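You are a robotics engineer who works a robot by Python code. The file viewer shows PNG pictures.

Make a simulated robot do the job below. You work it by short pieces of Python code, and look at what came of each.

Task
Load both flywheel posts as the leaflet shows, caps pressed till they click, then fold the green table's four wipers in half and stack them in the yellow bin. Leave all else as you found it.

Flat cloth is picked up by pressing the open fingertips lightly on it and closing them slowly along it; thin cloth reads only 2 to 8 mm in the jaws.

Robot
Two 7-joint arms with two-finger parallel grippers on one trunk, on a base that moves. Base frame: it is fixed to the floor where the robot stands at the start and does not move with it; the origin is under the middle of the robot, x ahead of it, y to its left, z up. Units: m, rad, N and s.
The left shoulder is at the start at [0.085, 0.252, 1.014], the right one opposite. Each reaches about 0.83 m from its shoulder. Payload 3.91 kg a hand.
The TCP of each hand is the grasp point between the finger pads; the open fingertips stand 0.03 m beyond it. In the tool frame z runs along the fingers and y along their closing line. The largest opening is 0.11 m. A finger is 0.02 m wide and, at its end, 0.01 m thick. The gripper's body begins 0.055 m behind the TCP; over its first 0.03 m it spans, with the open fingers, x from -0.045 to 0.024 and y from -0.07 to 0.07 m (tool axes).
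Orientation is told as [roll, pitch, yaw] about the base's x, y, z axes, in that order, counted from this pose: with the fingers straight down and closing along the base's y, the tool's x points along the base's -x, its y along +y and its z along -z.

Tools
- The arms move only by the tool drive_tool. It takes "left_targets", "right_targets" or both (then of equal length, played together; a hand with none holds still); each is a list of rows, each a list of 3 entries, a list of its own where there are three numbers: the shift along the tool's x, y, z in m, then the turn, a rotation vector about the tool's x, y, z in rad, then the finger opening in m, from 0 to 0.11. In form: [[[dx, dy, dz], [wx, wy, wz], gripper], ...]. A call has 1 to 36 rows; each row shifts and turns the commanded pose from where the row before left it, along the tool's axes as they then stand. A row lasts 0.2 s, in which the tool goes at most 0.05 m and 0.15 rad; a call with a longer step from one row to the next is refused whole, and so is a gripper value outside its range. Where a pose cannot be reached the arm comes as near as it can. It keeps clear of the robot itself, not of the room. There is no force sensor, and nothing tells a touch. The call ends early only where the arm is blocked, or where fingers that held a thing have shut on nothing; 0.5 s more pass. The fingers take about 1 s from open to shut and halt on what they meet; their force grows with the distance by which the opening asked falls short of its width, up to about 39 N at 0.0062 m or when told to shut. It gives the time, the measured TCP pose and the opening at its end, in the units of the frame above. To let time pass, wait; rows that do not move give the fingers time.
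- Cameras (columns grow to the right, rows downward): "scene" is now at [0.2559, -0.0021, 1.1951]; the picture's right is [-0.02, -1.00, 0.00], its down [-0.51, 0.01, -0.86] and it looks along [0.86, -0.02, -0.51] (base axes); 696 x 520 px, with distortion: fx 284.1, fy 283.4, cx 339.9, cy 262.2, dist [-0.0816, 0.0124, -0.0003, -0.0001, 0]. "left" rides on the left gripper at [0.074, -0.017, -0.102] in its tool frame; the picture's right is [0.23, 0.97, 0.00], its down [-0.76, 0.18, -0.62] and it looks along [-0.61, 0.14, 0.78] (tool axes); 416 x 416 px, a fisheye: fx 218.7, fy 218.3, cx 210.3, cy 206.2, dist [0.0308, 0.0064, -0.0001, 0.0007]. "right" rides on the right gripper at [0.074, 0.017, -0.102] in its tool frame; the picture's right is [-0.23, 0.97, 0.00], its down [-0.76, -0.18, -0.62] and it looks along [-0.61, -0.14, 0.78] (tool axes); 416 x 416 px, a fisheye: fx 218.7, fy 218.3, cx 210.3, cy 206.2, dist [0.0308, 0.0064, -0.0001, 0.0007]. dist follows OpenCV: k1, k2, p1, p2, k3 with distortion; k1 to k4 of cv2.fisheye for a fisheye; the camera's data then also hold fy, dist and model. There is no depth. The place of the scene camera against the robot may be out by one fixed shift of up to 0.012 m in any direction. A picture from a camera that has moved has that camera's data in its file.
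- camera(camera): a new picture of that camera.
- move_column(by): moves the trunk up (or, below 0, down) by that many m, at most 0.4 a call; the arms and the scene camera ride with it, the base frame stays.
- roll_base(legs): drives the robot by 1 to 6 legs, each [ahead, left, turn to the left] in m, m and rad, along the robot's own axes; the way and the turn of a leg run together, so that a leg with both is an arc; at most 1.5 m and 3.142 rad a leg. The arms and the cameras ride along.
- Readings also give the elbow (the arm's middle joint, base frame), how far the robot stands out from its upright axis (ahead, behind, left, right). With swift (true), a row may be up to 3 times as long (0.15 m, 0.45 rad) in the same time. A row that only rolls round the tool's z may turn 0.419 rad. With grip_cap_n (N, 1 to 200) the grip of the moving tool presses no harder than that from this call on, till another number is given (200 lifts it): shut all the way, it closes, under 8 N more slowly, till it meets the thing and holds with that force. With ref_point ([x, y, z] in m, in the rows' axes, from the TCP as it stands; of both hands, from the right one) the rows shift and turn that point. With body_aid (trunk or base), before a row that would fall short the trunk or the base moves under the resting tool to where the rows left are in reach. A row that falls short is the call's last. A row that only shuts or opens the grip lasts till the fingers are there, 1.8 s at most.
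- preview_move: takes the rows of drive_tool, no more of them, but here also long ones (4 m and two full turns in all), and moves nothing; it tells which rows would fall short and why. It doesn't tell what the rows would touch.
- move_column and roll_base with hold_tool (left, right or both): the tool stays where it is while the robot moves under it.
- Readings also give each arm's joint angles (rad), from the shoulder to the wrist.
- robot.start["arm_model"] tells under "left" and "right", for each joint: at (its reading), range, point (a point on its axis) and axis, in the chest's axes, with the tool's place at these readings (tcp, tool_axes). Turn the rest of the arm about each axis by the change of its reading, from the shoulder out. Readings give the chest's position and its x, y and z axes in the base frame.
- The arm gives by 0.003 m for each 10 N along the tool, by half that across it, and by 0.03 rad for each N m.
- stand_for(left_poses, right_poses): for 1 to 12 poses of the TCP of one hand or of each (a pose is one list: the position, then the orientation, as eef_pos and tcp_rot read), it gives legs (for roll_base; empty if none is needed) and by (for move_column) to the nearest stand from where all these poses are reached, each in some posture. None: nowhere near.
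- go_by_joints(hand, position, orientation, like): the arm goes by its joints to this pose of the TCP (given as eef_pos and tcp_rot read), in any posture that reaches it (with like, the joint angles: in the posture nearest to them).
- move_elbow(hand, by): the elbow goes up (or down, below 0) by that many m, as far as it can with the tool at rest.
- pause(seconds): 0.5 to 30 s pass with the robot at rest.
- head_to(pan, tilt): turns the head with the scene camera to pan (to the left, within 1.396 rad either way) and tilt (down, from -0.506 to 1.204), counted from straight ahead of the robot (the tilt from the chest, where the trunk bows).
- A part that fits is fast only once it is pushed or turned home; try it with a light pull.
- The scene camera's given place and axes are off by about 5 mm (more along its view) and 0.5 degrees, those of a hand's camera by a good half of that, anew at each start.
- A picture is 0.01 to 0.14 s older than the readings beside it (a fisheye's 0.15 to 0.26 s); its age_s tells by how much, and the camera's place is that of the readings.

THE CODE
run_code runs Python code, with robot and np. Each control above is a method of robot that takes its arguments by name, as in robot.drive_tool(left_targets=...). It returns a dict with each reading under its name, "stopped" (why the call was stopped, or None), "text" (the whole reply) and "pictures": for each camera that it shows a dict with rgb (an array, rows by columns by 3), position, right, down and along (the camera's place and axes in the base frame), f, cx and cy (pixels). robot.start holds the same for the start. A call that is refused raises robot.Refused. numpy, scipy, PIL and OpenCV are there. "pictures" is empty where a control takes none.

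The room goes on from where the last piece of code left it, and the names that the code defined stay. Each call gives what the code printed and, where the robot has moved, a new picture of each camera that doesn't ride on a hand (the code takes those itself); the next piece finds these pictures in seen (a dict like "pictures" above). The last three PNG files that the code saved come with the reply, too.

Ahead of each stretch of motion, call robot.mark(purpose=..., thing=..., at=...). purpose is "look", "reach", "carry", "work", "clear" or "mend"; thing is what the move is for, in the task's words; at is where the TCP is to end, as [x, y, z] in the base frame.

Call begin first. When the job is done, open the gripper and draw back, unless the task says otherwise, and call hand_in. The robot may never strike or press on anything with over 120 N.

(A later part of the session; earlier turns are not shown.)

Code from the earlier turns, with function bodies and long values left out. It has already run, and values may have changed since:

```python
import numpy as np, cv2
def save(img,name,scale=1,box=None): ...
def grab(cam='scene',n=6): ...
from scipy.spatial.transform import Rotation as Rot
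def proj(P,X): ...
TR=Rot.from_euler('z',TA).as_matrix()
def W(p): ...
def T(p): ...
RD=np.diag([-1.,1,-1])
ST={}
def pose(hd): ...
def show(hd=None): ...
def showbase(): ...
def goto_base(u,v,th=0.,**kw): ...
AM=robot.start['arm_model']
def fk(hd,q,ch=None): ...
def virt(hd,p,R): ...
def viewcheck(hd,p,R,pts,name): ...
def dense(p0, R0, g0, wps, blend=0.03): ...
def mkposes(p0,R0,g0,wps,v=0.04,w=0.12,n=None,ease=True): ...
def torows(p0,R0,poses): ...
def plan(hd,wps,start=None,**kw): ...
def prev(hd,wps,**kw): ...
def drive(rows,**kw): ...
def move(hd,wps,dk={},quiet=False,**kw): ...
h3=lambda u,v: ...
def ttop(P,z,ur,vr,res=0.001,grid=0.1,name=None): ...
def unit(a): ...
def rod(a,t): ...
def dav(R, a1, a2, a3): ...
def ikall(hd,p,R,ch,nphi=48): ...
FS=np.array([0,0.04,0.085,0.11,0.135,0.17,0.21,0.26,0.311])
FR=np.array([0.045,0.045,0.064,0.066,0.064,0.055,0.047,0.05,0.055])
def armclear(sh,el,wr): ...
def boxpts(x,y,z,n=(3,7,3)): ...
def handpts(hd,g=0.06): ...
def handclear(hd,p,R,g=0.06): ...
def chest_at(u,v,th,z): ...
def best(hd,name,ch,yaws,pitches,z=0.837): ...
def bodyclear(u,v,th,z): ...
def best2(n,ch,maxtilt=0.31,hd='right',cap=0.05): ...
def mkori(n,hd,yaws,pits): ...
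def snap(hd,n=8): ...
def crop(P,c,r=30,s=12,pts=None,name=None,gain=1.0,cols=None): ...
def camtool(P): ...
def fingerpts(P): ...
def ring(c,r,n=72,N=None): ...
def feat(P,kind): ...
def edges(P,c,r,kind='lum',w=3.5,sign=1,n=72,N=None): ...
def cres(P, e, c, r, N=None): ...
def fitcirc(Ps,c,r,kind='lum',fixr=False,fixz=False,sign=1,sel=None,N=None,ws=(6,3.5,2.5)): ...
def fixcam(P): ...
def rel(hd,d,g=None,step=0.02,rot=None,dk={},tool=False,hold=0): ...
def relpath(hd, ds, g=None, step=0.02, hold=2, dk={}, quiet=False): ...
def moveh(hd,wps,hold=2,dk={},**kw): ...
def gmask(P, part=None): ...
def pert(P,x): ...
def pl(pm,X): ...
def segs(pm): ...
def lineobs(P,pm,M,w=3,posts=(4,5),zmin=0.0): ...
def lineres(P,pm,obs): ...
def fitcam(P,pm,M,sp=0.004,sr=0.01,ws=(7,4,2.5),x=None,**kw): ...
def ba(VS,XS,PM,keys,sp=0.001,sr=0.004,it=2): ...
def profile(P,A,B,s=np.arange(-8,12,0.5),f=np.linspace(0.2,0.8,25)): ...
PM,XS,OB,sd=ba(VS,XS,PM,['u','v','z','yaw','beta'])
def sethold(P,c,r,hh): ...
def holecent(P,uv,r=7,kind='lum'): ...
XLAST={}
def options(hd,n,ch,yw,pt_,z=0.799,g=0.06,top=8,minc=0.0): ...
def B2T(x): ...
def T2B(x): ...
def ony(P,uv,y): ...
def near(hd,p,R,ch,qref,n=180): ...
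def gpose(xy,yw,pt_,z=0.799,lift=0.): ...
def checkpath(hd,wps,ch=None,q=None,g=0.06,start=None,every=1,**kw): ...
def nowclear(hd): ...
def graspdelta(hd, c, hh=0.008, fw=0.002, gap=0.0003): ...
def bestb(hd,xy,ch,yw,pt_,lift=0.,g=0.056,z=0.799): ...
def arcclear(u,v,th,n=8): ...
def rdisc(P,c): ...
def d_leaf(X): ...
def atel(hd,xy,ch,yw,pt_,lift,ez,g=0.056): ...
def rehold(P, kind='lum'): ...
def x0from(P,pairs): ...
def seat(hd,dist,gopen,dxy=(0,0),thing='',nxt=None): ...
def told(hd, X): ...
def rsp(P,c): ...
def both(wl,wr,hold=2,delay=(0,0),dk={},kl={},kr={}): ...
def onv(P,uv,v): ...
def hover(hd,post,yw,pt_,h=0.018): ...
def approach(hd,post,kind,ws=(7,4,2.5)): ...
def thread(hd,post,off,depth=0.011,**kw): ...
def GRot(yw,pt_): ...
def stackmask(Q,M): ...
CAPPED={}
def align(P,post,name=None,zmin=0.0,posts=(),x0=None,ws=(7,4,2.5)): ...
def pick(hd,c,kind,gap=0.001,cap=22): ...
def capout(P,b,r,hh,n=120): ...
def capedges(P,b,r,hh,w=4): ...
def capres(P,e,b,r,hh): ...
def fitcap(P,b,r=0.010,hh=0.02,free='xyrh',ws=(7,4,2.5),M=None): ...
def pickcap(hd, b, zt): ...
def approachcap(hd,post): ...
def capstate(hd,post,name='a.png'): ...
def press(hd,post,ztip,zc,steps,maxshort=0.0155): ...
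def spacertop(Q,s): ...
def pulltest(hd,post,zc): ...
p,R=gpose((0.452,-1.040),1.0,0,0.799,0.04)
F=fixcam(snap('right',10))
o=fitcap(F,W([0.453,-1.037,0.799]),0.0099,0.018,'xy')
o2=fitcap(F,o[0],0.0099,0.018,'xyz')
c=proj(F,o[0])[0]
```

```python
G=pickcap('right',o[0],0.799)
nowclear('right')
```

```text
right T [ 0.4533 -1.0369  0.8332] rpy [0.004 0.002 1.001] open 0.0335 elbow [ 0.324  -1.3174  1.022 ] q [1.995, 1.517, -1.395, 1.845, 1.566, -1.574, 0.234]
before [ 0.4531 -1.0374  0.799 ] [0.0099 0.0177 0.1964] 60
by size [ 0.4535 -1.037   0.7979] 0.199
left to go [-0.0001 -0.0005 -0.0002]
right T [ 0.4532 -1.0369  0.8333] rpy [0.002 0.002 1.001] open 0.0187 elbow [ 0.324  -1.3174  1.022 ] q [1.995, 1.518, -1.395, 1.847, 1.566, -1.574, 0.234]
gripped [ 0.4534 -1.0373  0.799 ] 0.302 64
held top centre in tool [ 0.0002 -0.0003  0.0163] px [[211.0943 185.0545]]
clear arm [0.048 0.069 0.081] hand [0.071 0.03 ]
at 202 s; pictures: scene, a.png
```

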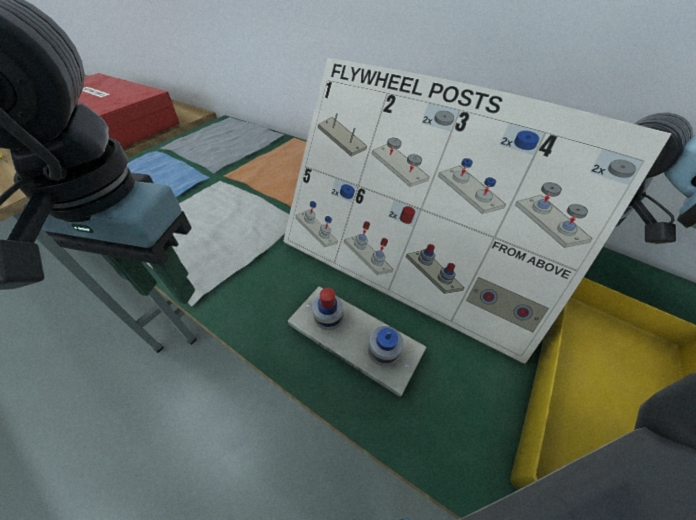

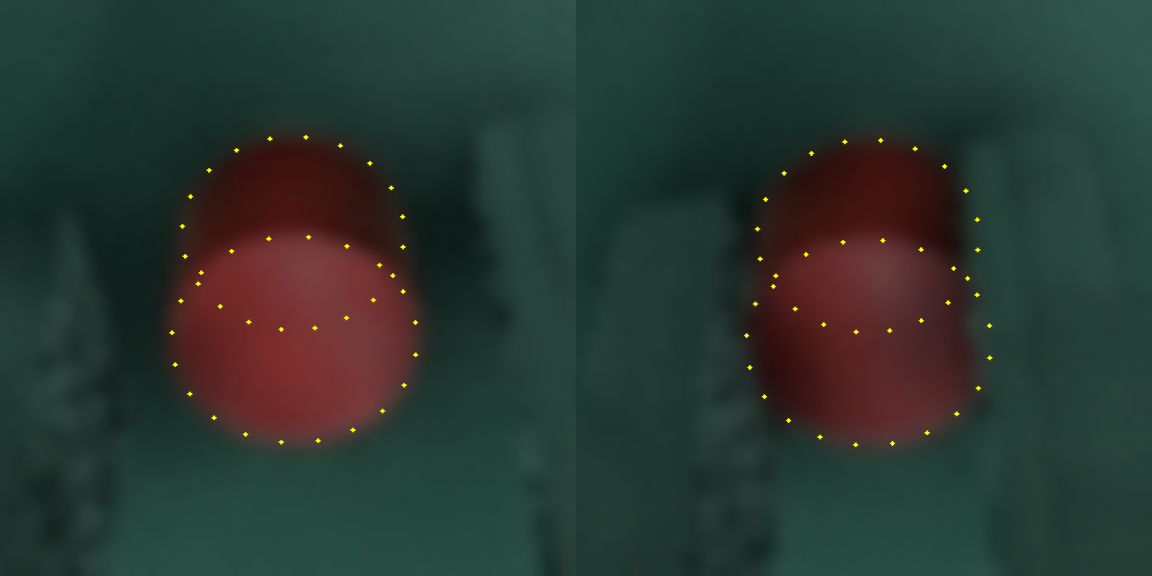

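```python
ph,Rh=hover('right','R',0.2,0)
robot.mark(purpose='carry',thing='red cap to the right flywheel post',at=ph.tolist())
p,R=pose('right')
moveh('right',[(p+[0,0,0.03],None,None,0.025),(W([0.45,-1.065,0.90]),GRot(0.95,0),None,0.03),(W([0.435,-1.135,0.92]),GRot(0.85,0),None,0.035)],hold=0)
nowclear('right')
arcclear(-0.33,-0.85,0.35)
```

```text
right T [ 0.4344 -1.1345  0.9204] rpy [-0.003  0.002  0.846] open 0.0187 elbow [ 0.2721 -1.3847  1.0321] q [2.176, 1.772, -1.311, 1.95, 1.667, -1.82, 0.251]
clear arm [0.088 0.088 0.08 ] hand [0.063 0.05 ]
[-0.24 -1.04] 0.84 [0.06 0.16] [ 0.   -0.63  0.94] 0.214 0.299 [ 0.41 -1.16  0.92] 0.066 0.1
[-0.26 -1.01] 0.77 [0.08 0.19] [ 0.01 -0.63  0.94] 0.208 0.291 [ 0.38 -1.18  0.92] 0.077 0.116
[-0.27 -0.99] 0.7 [0.11 0.21] [ 0.02 -0.62  0.94] 0.201 0.283 [ 0.35 -1.2   0.92] 0.094 0.137
[-0.29 -0.96] 0.63 [0.13 0.24] [ 0.03 -0.62  0.94] 0.195 0.275 [ 0.32 -1.22  0.92] 0.111 0.16
[-0.3  -0.94] 0.56 [0.15 0.26] [ 0.04 -0.61  0.94] 0.188 0.266 [ 0.28 -1.23  0.92] 0.127 0.183
[-0.31 -0.91] 0.49 [0.17 0.28] [ 0.05 -0.61  0.94] 0.181 0.257 [ 0.25 -1.24  0.92] 0.145 0.207
[-0.32 -0.88] 0.42 [0.19 0.3 ] [ 0.06 -0.61  0.94] 0.17 0.248 [ 0.22 -1.25  0.92] 0.164 0.231
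[-0.33 -0.85] 0.35 [0.21 0.32] [ 0.07 -0.6   0.94] 0.159 0.239 [ 0.18 -1.26  0.92] 0.184 0.255
at 204 s; pictures: scene
```

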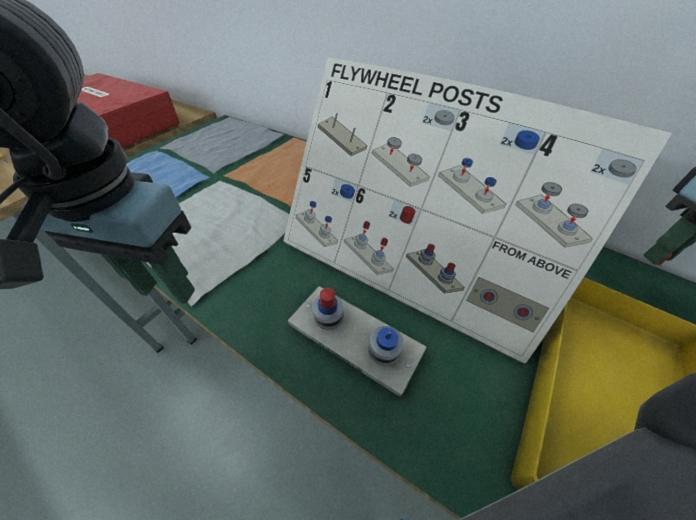

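```python
goto_base(-0.33,-0.85,0.35)
print(T(ph))
moveh('right',[(W([0.15,-1.05,0.925]),GRot(0.25,0),None,0.045),(ph+TR@[0,-0.04,0.012],Rh,None,0.04),(ph,Rh,None,0.025)])
nowclear('right')
P=snap('right',12); off,Q=align(P,'R','b.png',x0=XLAST['right']); print(off)
```

```text
stopped None
base [-0.3329 -0.8511  0.    ] 0.351 chest [-0.2684 -0.8277  1.0364] [ 0.6657  0.4879 -0.5646] [-0.285, 0.229] [0.51, 0.32, 0.45, 0.64]
[ 0.1246 -0.8541  0.9113]
right T [ 0.1244 -0.8533  0.9114] rpy [ 0.    -0.003  0.202] open 0.0187 elbow [ 0.1531 -1.1542  1.0399] q [2.204, 0.737, -1.354, 2.133, 1.717, -1.758, 1.564]
clear arm [0.136 0.359 0.079] hand [0.1   0.385]
x [-0.0035  0.0033 -0.0026  0.0029 -0.018   0.0275] n [40, 14, 9, 20, 0, 0] res 0.109 | tip-bottom mm [ -0.4    0.16 -16.71] up [-0.023  0.003  1.   ]
[-0.0004  0.0002 -0.0167]
at 210 s; pictures: scene, b.png
```

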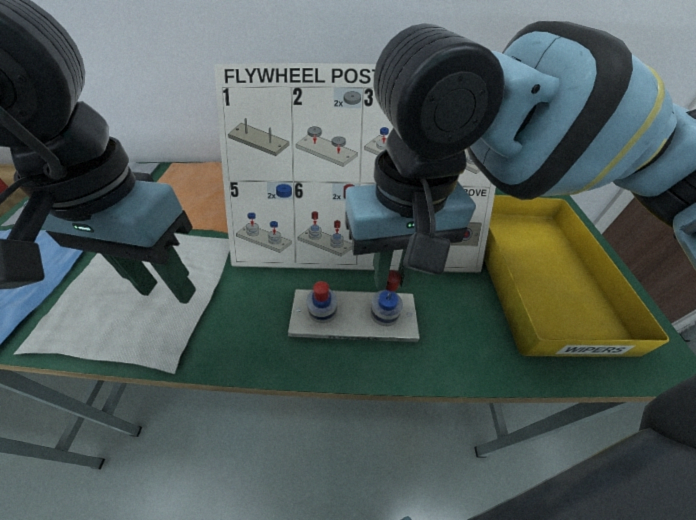

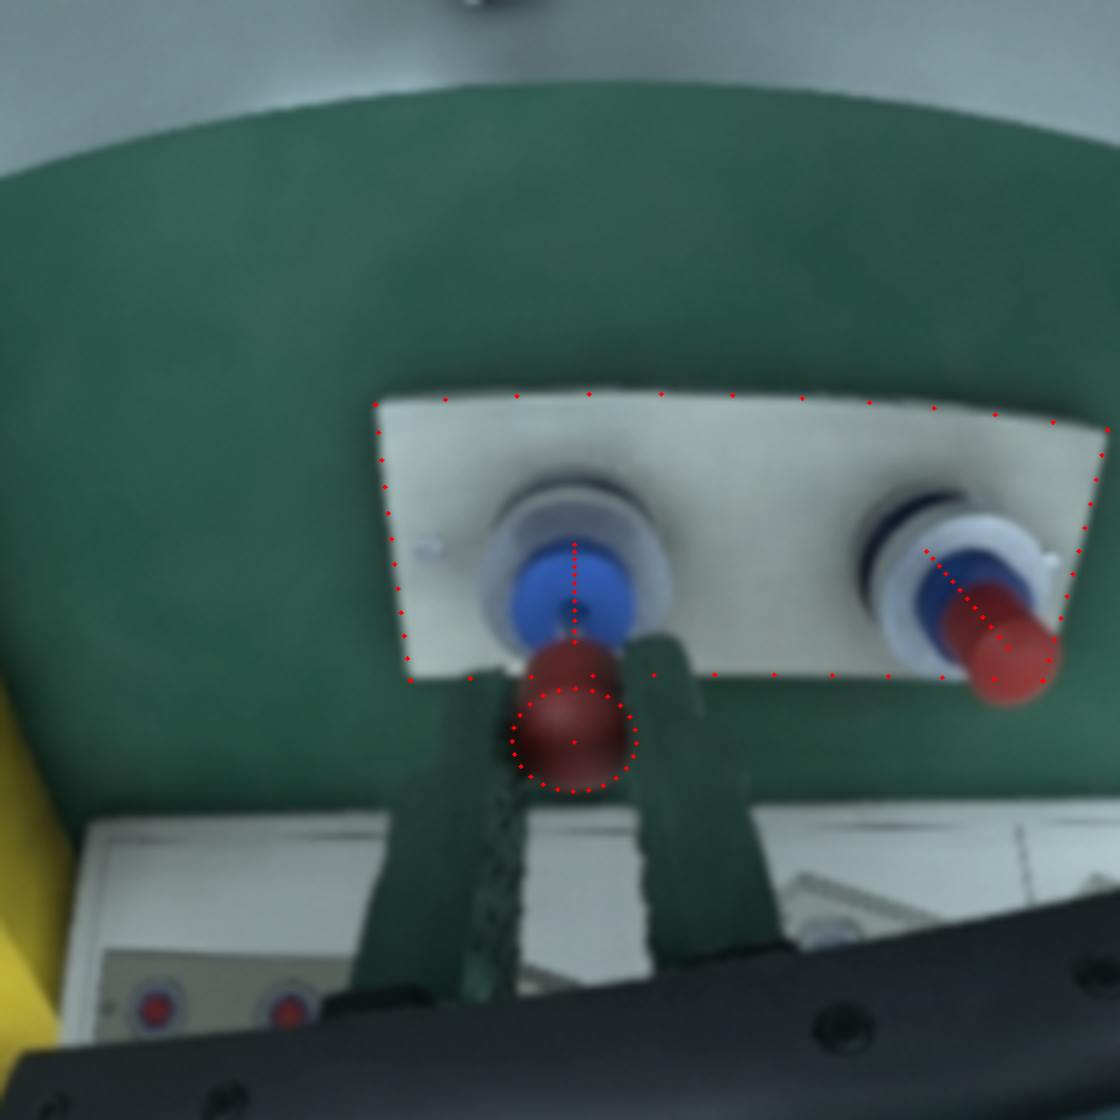

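```python
off=approachcap('right','R'); print(off)
```

```text
x [-0.0033  0.0031 -0.0026  0.0036 -0.0174  0.0275] n [40, 13, 8, 20, 0, 0] res 0.074 | tip-bottom mm [ -0.43   0.24 -16.65] up [-0.023  0.002  1.   ]
right T [ 0.1246 -0.8534  0.898 ] rpy [ 0.    -0.003  0.202] open 0.0187 elbow [ 0.1539 -1.1555  1.0321] q [2.18, 0.74, -1.37, 2.142, 1.686, -1.742, 1.564]
x [-0.0032  0.0047 -0.002  -0.0034 -0.0166  0.0363] n [40, 10, 9, 20, 0, 0] res 0.109 | tip-bottom mm [-0.82 -0.97 -3.63] up [-0.021  0.008  1.   ]
[-0.0008 -0.001  -0.0036]
at 211 s; pictures: scene, b.png
```

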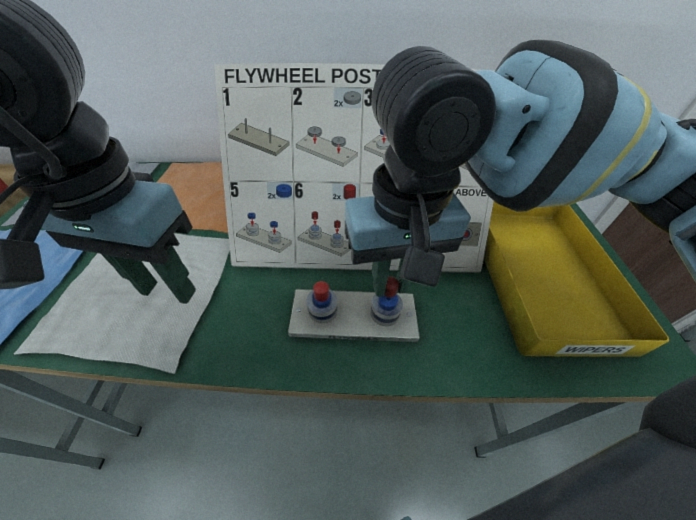

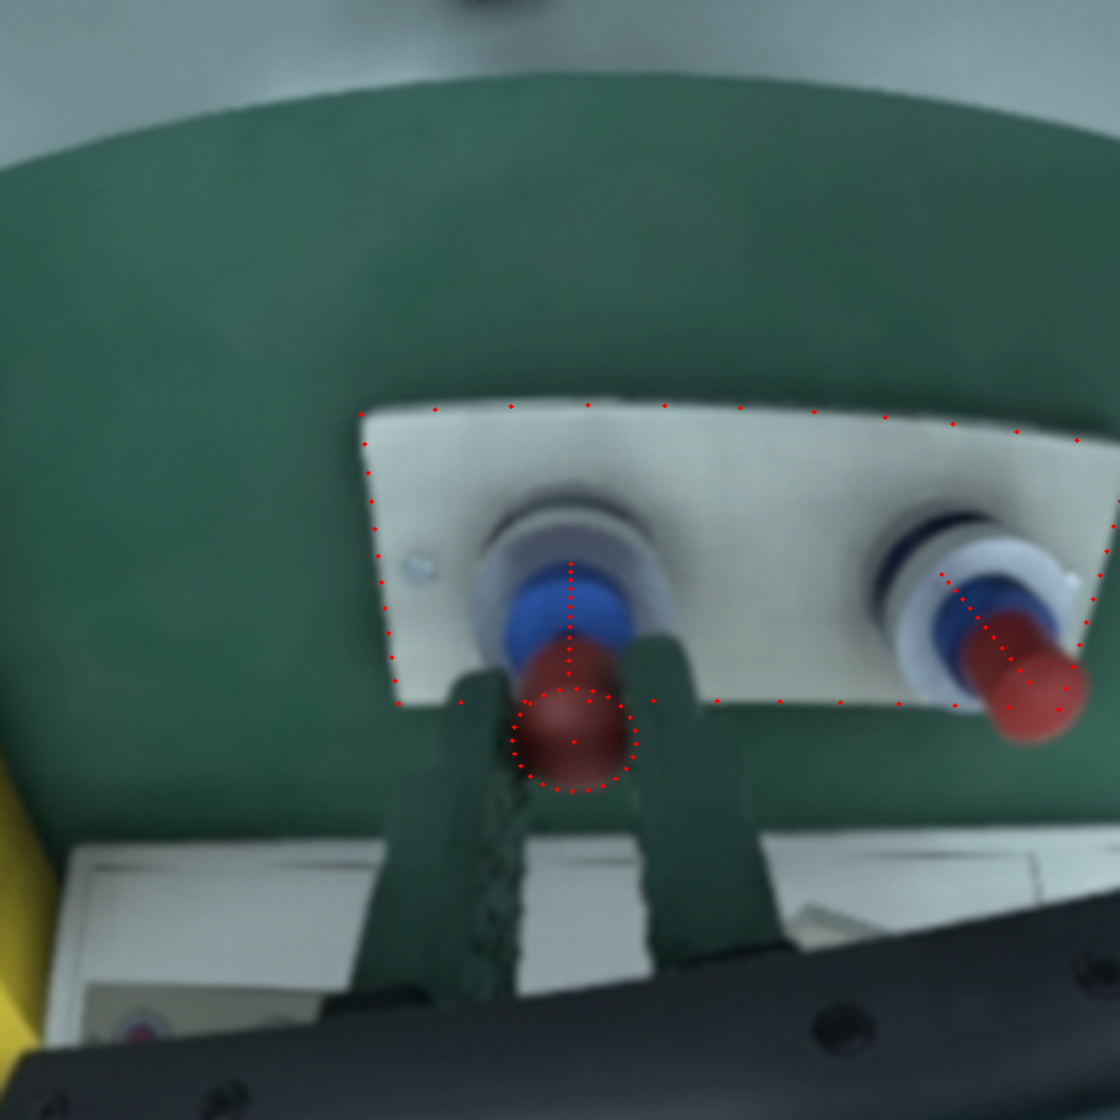

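```python
zc=pose('right')[0][2]; ztip=zc+off[2]
robot.mark(purpose='work',thing='press the red cap on the right flywheel post',at=(pose('right')[0]+[0,0,off[2]-0.011]).tolist())
relpath('right',[[off[0],off[1],off[2]+0.0015,0.003],[0,0,-0.0085,0.003]])
zc=ztip-0.007
print('short',(pose('right')[0][2]-zc)*1e3)
o,Q=capstate('right','R')
```

```text
right T [ 0.1229 -0.8549  0.887 ] rpy [-0.002 -0.003  0.204] open 0.0187 elbow [ 0.152  -1.1583  1.032 ] q [2.166, 0.749, -1.403, 2.154, 1.658, -1.71, 1.562]
short -0.37352382811517426
x [-0.0042  0.0049 -0.0018  0.0001 -0.0221  0.029 ] n [40, 10, 8, 20, 0, 0] res 0.084 | tip-bottom mm [0.85 0.42 6.6 ] up [-0.027  0.008  1.   ]
cap shift in grip mm (as sideways) [ 0.09 -0.09  0.  ] 0.38
at 212 s; pictures: scene, a.png
```

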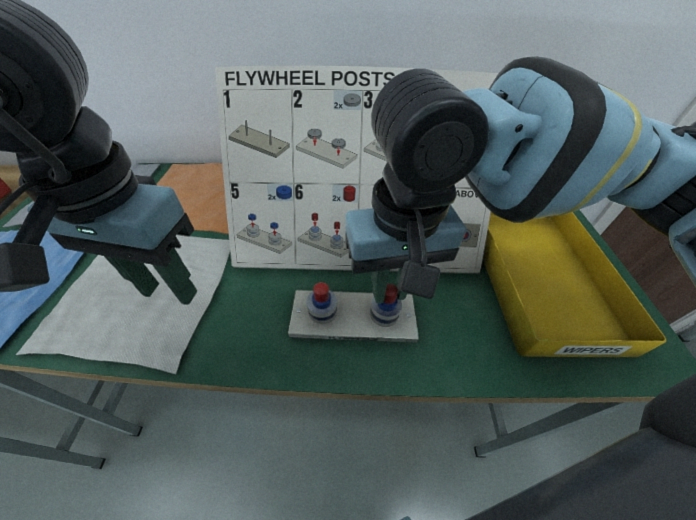

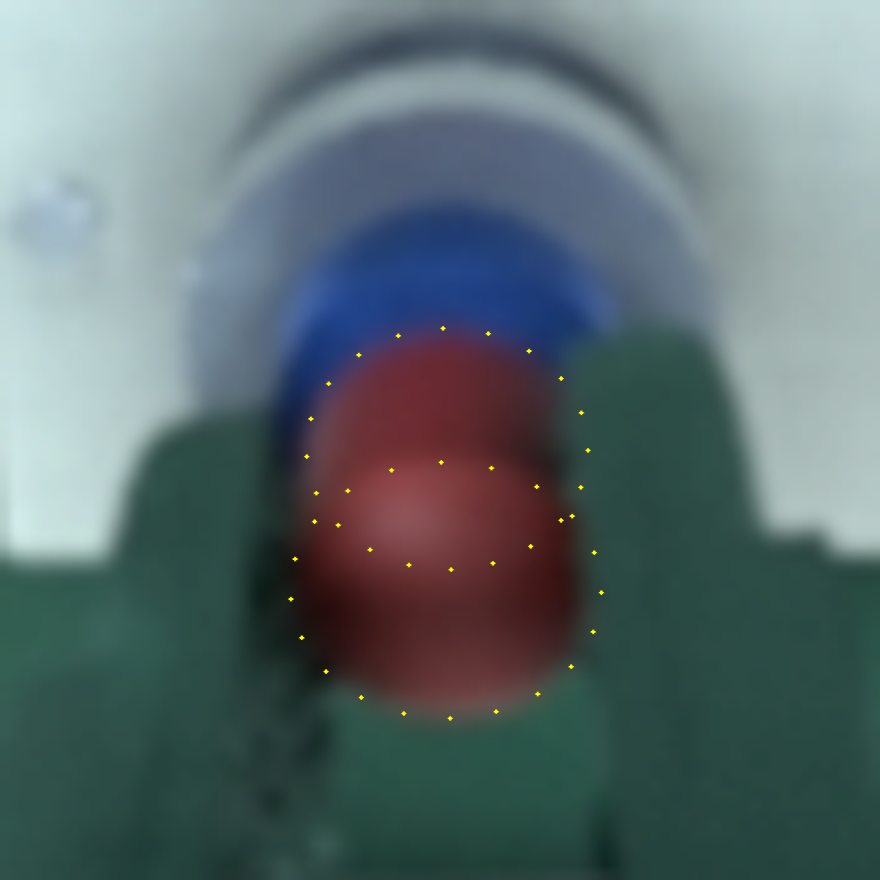

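```python
zc=press('right','R',ztip,zc,[0.005,0.004,0.004,0.003,0.003],maxshort=0.016)
o,Q=capstate('right','R')
```

```text
cmd depth 12.0  real depth 10.0  short 2.0  slip -0.1 [ 0.1231 -0.8547] [-0.001 -0.003  0.202] 0.0187
cmd depth 16.0  real depth 11.0  short 5.0  slip -0.2 [ 0.1229 -0.855 ] [-0.001 -0.005  0.202] 0.0187
cmd depth 20.0  real depth 11.0  short 9.0  slip -0.2 [ 0.1228 -0.8551] [-0.002 -0.007  0.201] 0.0187
cmd depth 23.0  real depth 11.1  short 11.9  slip -0.2 [ 0.1228 -0.8551] [-0.002 -0.011  0.202] 0.0187
cmd depth 26.0  real depth 13.3  short 12.7  slip 0.2 [ 0.1231 -0.8553] [ 0.    -0.012  0.2  ] 0.0187
x [-0.0046  0.0043 -0.0008  0.0009 -0.0223  0.0298] n [40, 10, 8, 19, 0, 0] res 0.119 | tip-bottom mm [ 0.94  1.02 11.47] up [-0.036  0.004  0.999]
cap shift in grip mm (as sideways) [ 0.37 -0.22  0.  ] 0.4
at 215 s; pictures: scene, a.png
```

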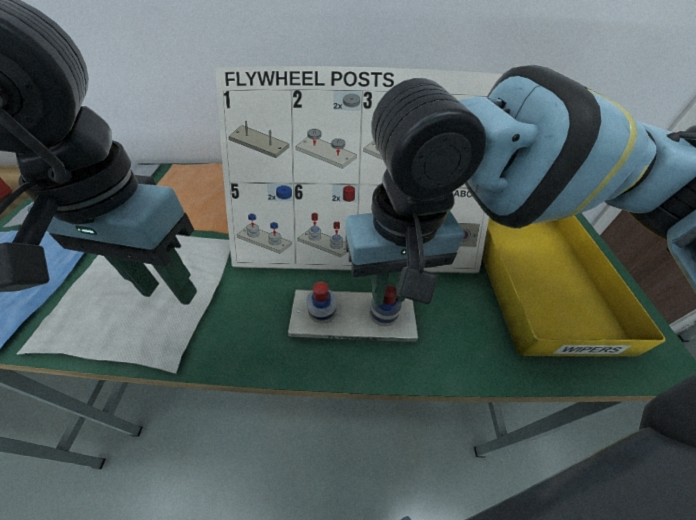

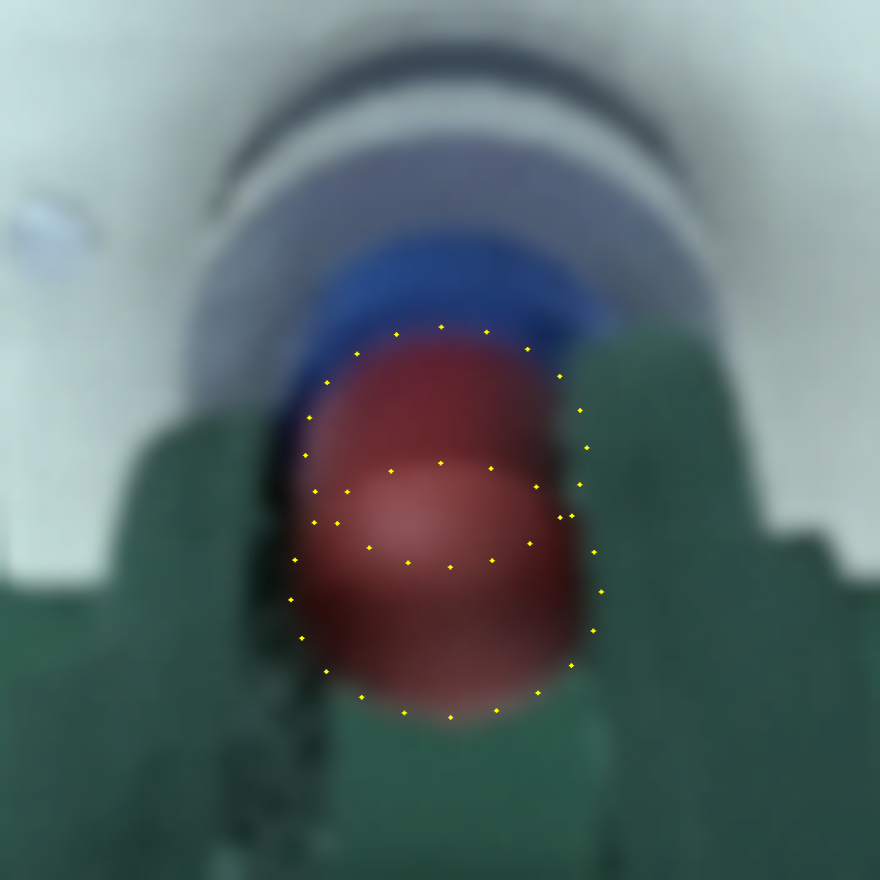

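```python
zc=press('right','R',ztip,zc,[0.002],maxshort=0.016)
Q=pulltest('right','R',zc)
show('right')
```

```text
cmd depth 28.0  real depth 13.4  short 14.6  slip 2.2 [ 0.1231 -0.8553] [ 0.    -0.012  0.2  ] 0.0187
right T [ 0.1233 -0.8553  0.881 ] rpy [ 0.002 -0.005  0.202] open 0.0187 elbow [ 0.1515 -1.1589  1.027 ] q [2.149, 0.754, -1.403, 2.161, 1.641, -1.705, 1.562]
right T [ 0.1239 -0.8552  0.8874] rpy [-0.002 -0.001  0.2  ] open 0.0199 elbow [ 0.1521 -1.1582  1.0299] q [2.159, 0.749, -1.395, 2.152, 1.658, -1.717, 1.562]
x [-0.0052  0.0048 -0.0028 -0.0011 -0.0251  0.0324] n [40, 12, 8, 20, 0, 0] res 0.127 | tip-bottom mm [0.69 0.6  7.05] up [-0.028  0.011  1.   ]
hand rose mm 6.399999999999961
cap bottom over plate [0.     0.     0.0392] 0.6998347976657298
right T [ 0.1239 -0.8552  0.8874] rpy [-0.002 -0.001  0.2  ] open 0.0199 elbow [ 0.1521 -1.1582  1.0299] q [2.159, 0.749, -1.395, 2.152, 1.658, -1.717, 1.562]
at 218 s; pictures: scene, a.png
```

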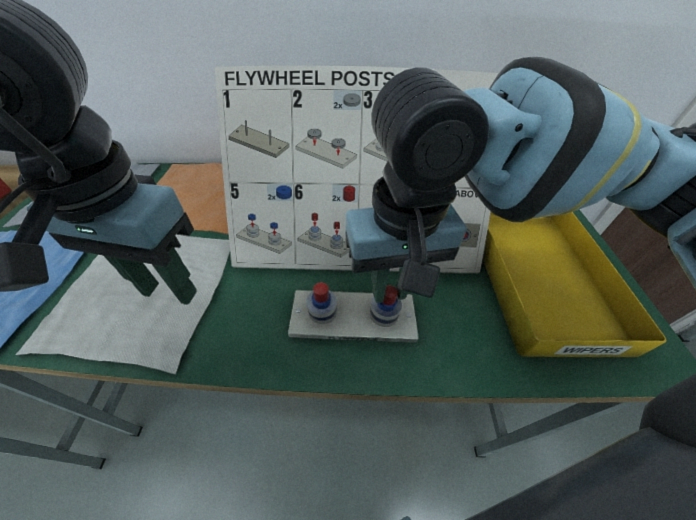

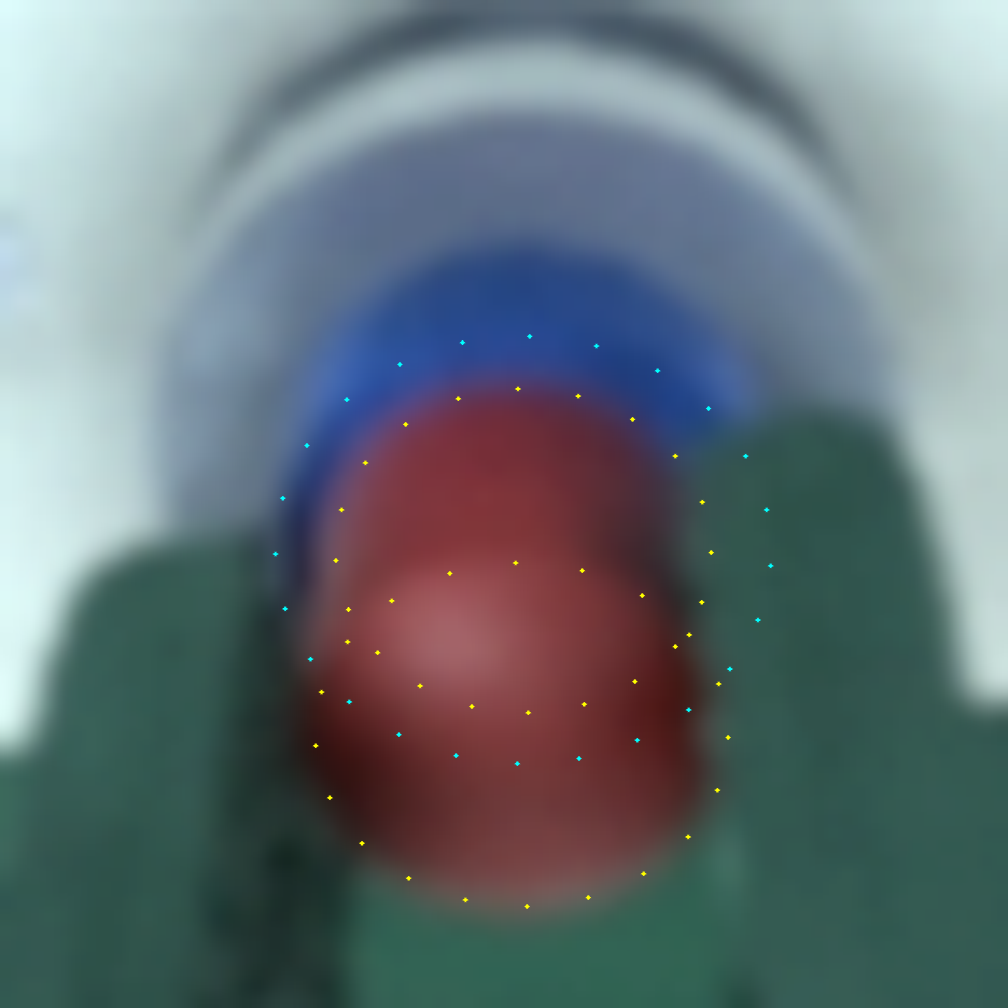

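```python
p,R=pose('right'); up=W([0.09,-0.85,0.95])
robot.mark(purpose='clear',thing='right flywheel post cap',at=up.tolist())
drive({'right':[[[0,0,0],[0,0,0],0.04]]},grip_cap_n=25)
moveh('right',[(p+[0,0,0.04],None,None,0.025),(up,None,None,0.035)],hold=2)
CAPPED[-1]=True
P=snap('right',14); o,Q=align(P,'R',x0=XLAST['right'],ws=(6,3,1.8))
pts=[]
for s in (1,-1):
    base=pl(PM,[0,s*0.045,0])[0]
    f=fitcap(Q,base+[0,0,0.041],0.0099,0.0177,'z',ws=(6,4,2.5,2)); f2=fitcap(Q,f[0],0.0099,0.0177,'xyz',ws=(4,2.5,2))
    print(s,'bottom over plate',(f[0]-base)@TR,f[3],'free',(f2[0]-base)@TR,f2[3])
    pts+=[proj(Q,ring(f[0],f[1],16)),proj(Q,ring(f[0]+[0,0,f[2]],f[1],16))]
pts=np.concatenate(pts); c=pts.mean(0)
crop(Q,(int(c[0]),int(c[1])),75,8,pts,'a.png',gain=1.6,cols=[(255,255,0)]*64)
S=grab('scene',10); save(S['rgb'],'s.png',8,(280,270,430,350))
for hd in('left','right'): print(np.round(AM[hd]['range'],2).tolist())
```

```text
right T [ 0.0898 -0.8504  0.9491] rpy [0.002 0.    0.202] open 0.0398 elbow [ 0.1509 -1.1476  1.079 ] q [2.368, 0.709, -1.382, 2.183, 1.876, -1.737, 1.669]
x [-0.0016  0.0026 -0.0023 -0.0011 -0.0124  0.0313] n [40, 19, 2, 14, 0, 0] res 0.074 | tip-bottom mm [ 33.58  -1.54 -54.18] up [-0.014  0.004  1.   ]
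1 bottom over plate [0.   0.   0.04] 0.6998650615472115 free [-0.0005 -0.0018  0.0419] 0.19906432746543534
-1 bottom over plate [0.     0.     0.0402] 0.5942923902761393 free [-0.0004 -0.0009  0.041 ] 0.19084671270062176
[[-1.15, 2.97], [-0.4, 2.57], [-2.57, 2.57], [0.03, 2.51], [-2.86, 2.86], [-2.01, 2.01], [-3.0, 3.0]]
[[-1.15, 2.97], [-0.4, 2.57], [-2.57, 2.57], [0.03, 2.51], [-2.86, 2.86], [-2.01, 2.01], [-3.0, 3.0]]
at 220 s; pictures: scene, a.png, s.png
```

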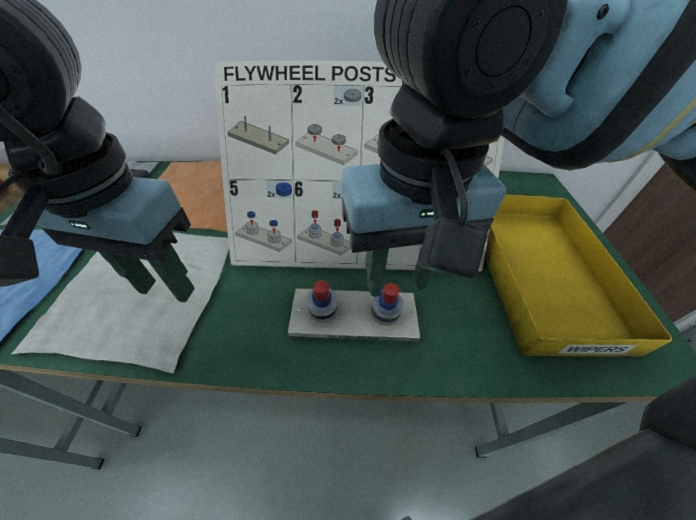

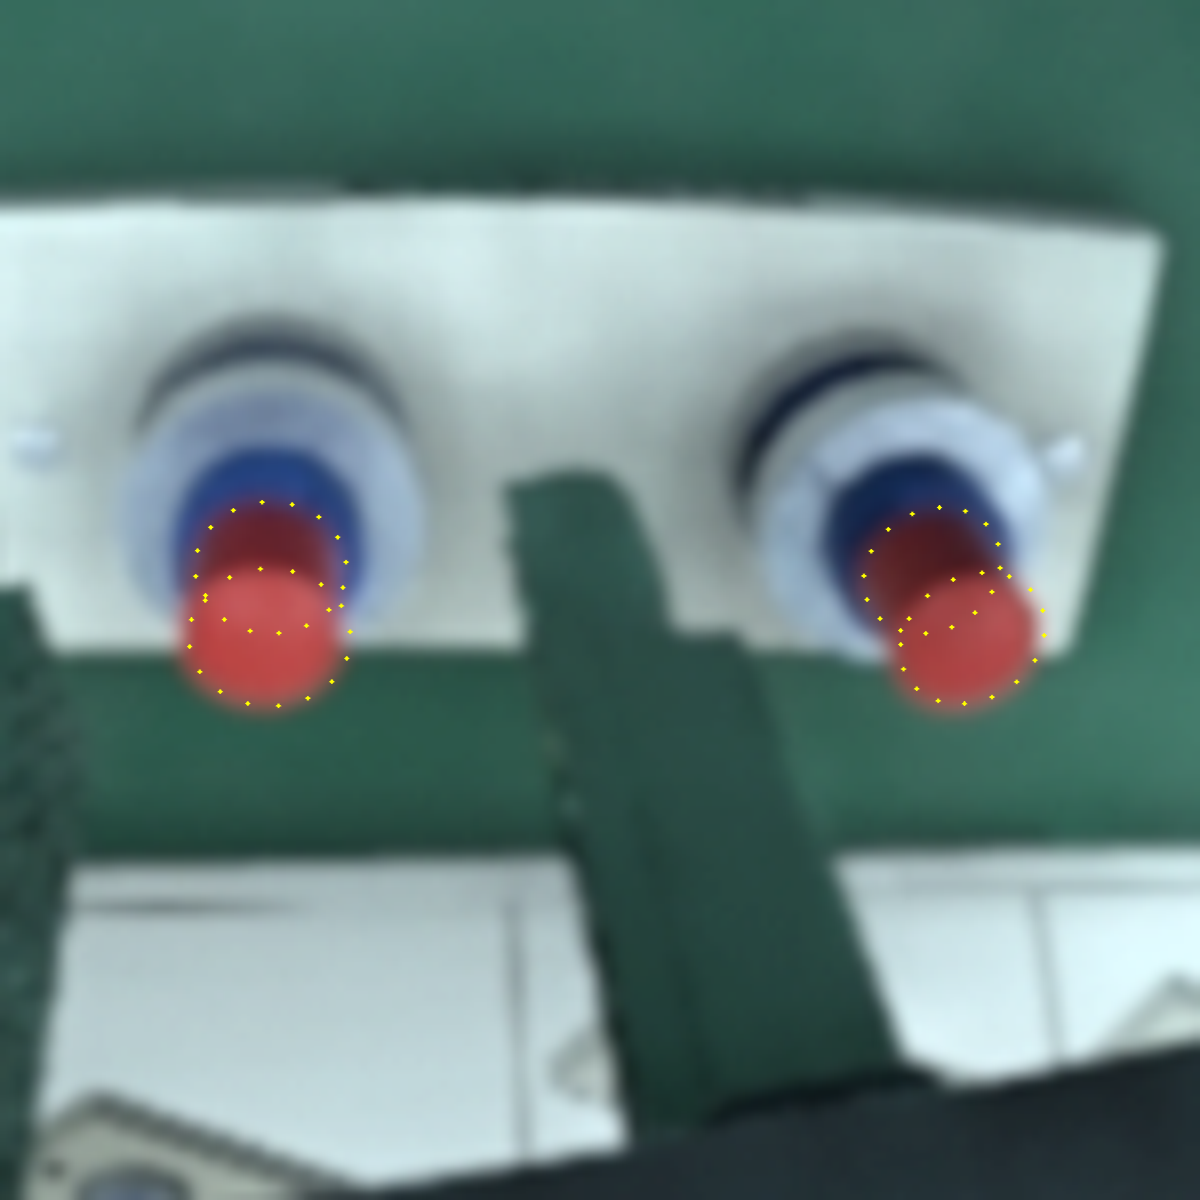

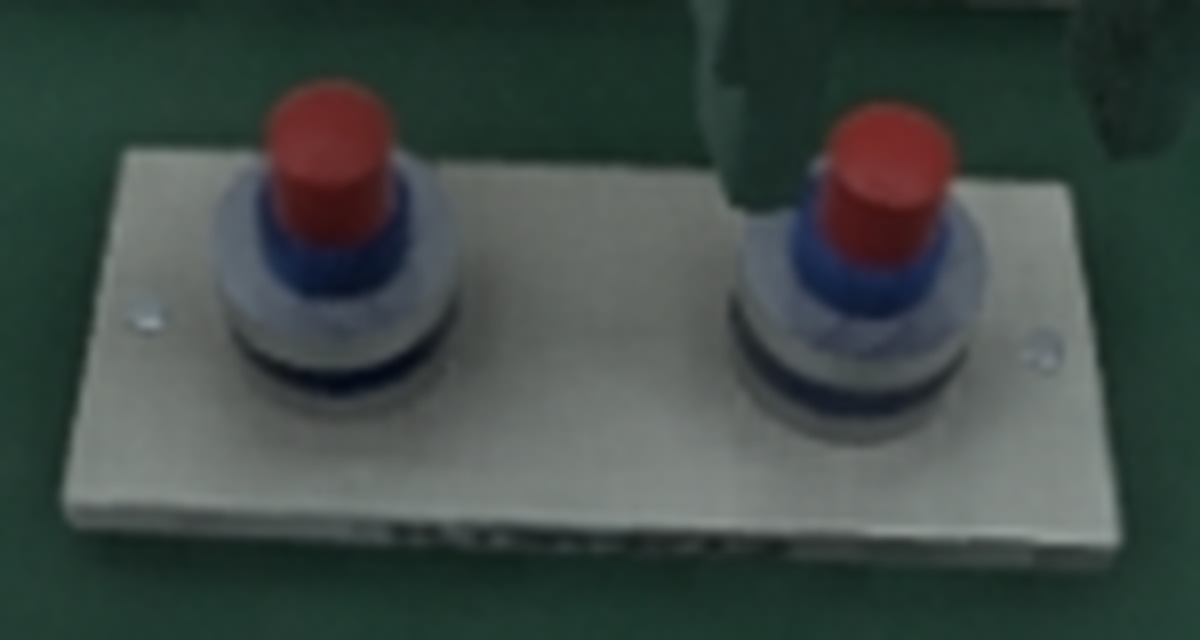

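```python
S1=grab('scene',12)
save(S1['rgb'],'s.png',5,(470,170,696,380))
ttop(S1,0.845,(0.0,0.5),(-1.32,-0.95),res=0.0005,grid=0.05,name='a.png')
ttop(S1,0.800,(-0.05,0.6),(-0.7,0.05),res=0.0007,grid=0.05,name='b.png')
print(T(S1['position']))
```

```text
[-0.1019 -0.793   1.1724]
at 220 s; pictures: s.png, a.png, b.png
```

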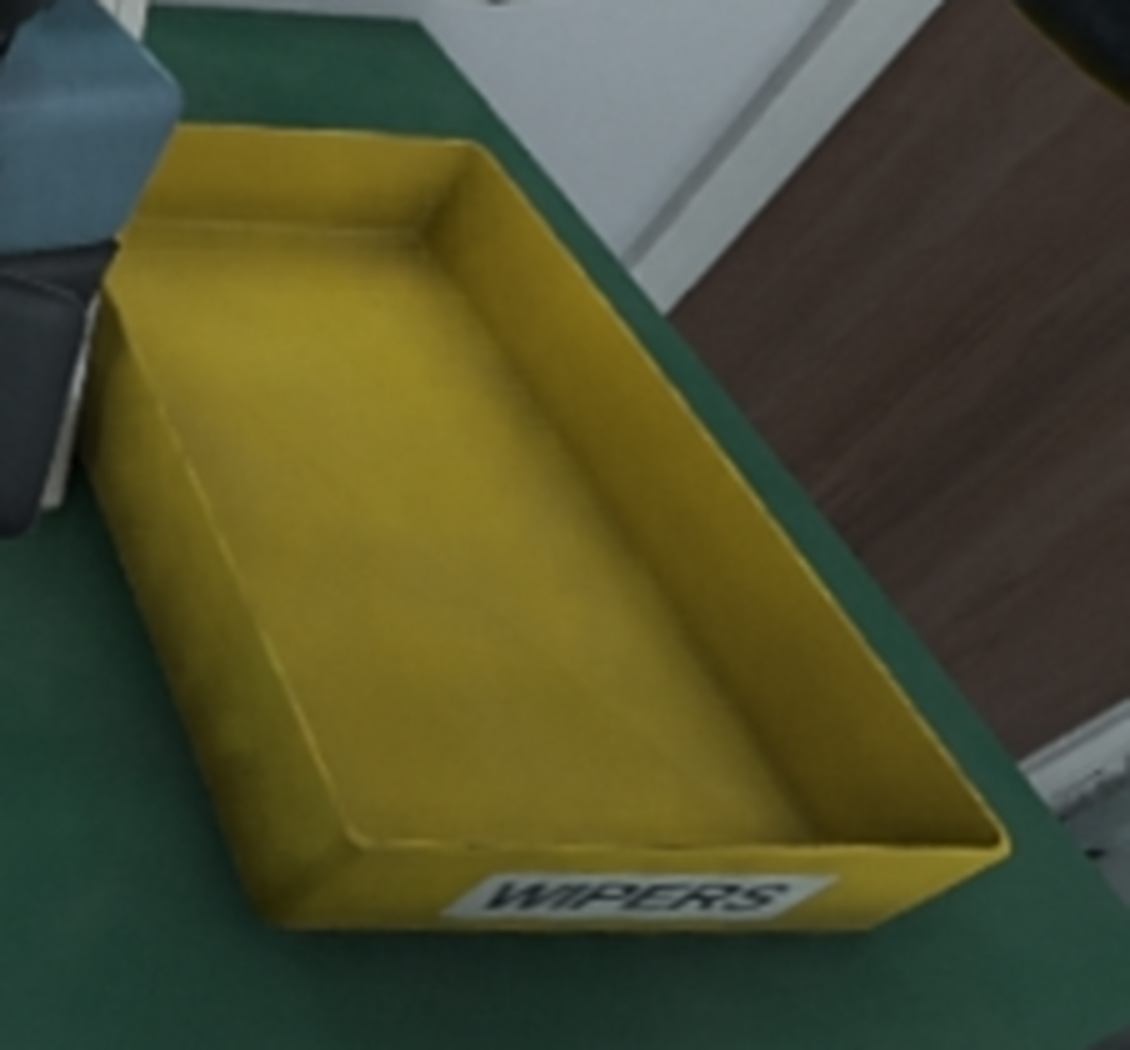

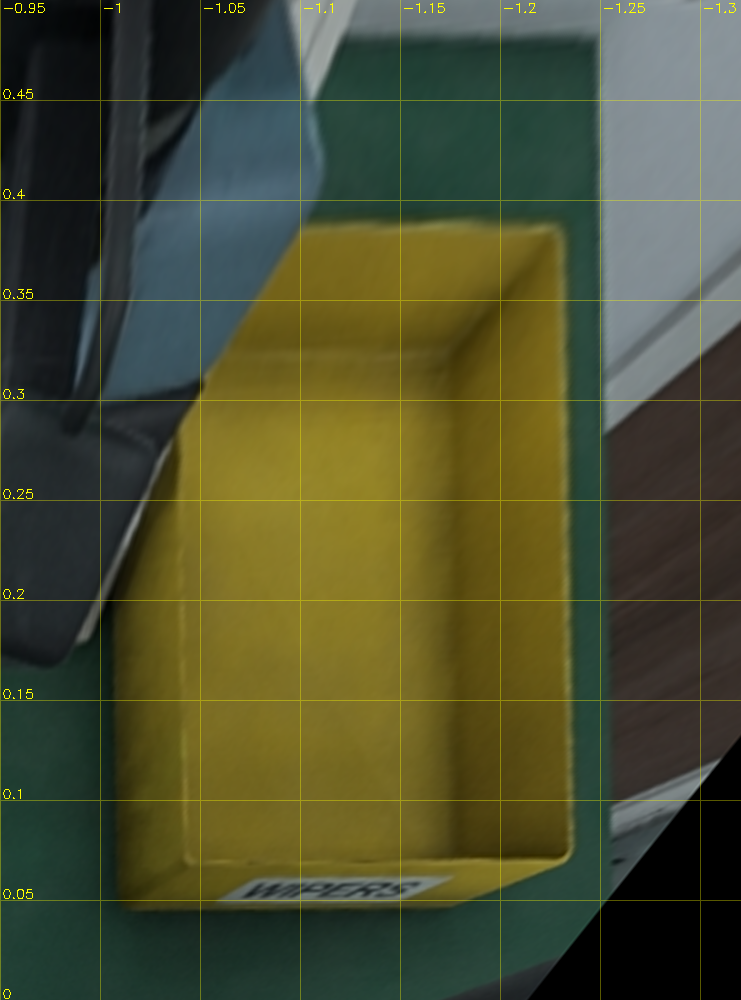

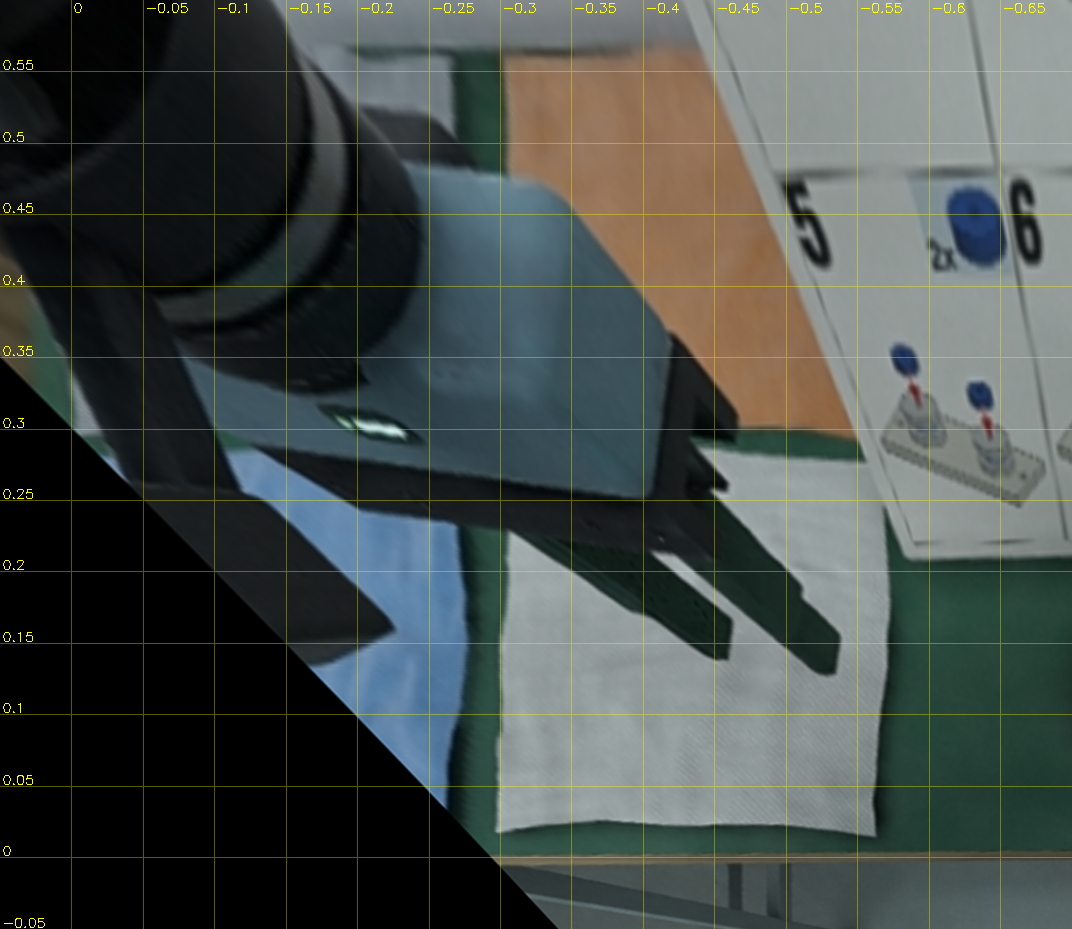

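```python
def PRot(psi,t=0.,yaw=np.pi/2):
    return TR@Rot.from_euler('z',psi).as_matrix()@Rot.from_euler('y',-t).as_matrix()@Rot.from_euler('z',yaw).as_matrix()@RD
def pair(c,psi,ztip,t=0.,s=0.095):
    # TCP poses of both hands whose fingertips stand on a line through c
    R=PRot(psi,t); l=np.array([-np.sin(psi),np.cos(psi),0.])
    return {hd:(W(np.array([c[0],c[1],ztip])+sg*s*l)-R[:,2]*0.03,R) for hd,sg in(('left',1),('right',-1))}
def evalstand(st,z,prs,q0=None,n=120):
    ch=chest_at(*st,z); out={}
    for hd in('left','right'):
        q=np.array(ST[hd+'_joint angles']) if q0 is None else q0[hd]; m=[]
        for pr in prs:
            x=near(hd,*pr[hd],ch,q,n)
            if x is None: return None
            q=x[0]; m.append([x[2][0],x[2][1],x[3]])
        out[hd]=(np.min(m,0),q,x[1])
    return out
print(pair((0.15,-0.43),0,0.8))
for hd in('left','right'):
    for nm,pr in(('white',pair((0.15,-0.435),0,0.8)),('white up',pair((0.15,-0.435),0,0.98)),('orange',pair((0.425,-0.435),0,0.8)),('orange up',pair((0.425,-0.435),0,0.96)),('orange up left',pair((0.425,-0.36),0,0.96)),('bin hi',pair((0.223,-1.065),np.pi/2,0.93,0.45)),('bin hi.3',pair((0.223,-1.065),np.pi/2,0.93,0.3)),('bin lo',pair((0.223,-1.17),np.pi/2,0.82,0.45))):
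        print(hd,nm,np.round(handclear(hd,*pr[hd],0.03),3))
print(FS,FR)
```

```text
{'left': (array([0.5862, 0.084 , 0.83  ]), array([[ 0.2744, -0.9616,  0.    ],
       [-0.9616, -0.2744,  0.    ],
       [ 0.    ,  0.    , -1.    ]])), 'right': (array([ 0.6383, -0.0987,  0.83  ]), array([[ 0.2744, -0.9616,  0.    ],
       [-0.9616, -0.2744,  0.    ],
       [ 0.    ,  0.    , -1.    ]]))}
left white [0.173 0.347]
left white up [0.229 0.347]
left orange [0.184 0.072]
left orange up [0.162 0.072]
left orange up left [0.235 0.072]
left bin hi [0.13  0.344]
left bin hi.3 [0.122 0.344]
left bin lo [0.148 0.344]
right white [0.049 0.347]
right white up [0.128 0.347]
right orange [0.06  0.072]
right orange up [0.012 0.072]
right orange up left [0.043 0.072]
right bin hi [0.019 0.154]
right bin hi.3 [0.004 0.154]
right bin lo [0.123 0.154]
[0.    0.04  0.085 0.11  0.135 0.17  0.21  0.26  0.311] [0.045 0.045 0.064 0.066 0.064 0.055 0.047 0.05  0.055]
at 220 s; pictures: none, as the robot has not moved
```

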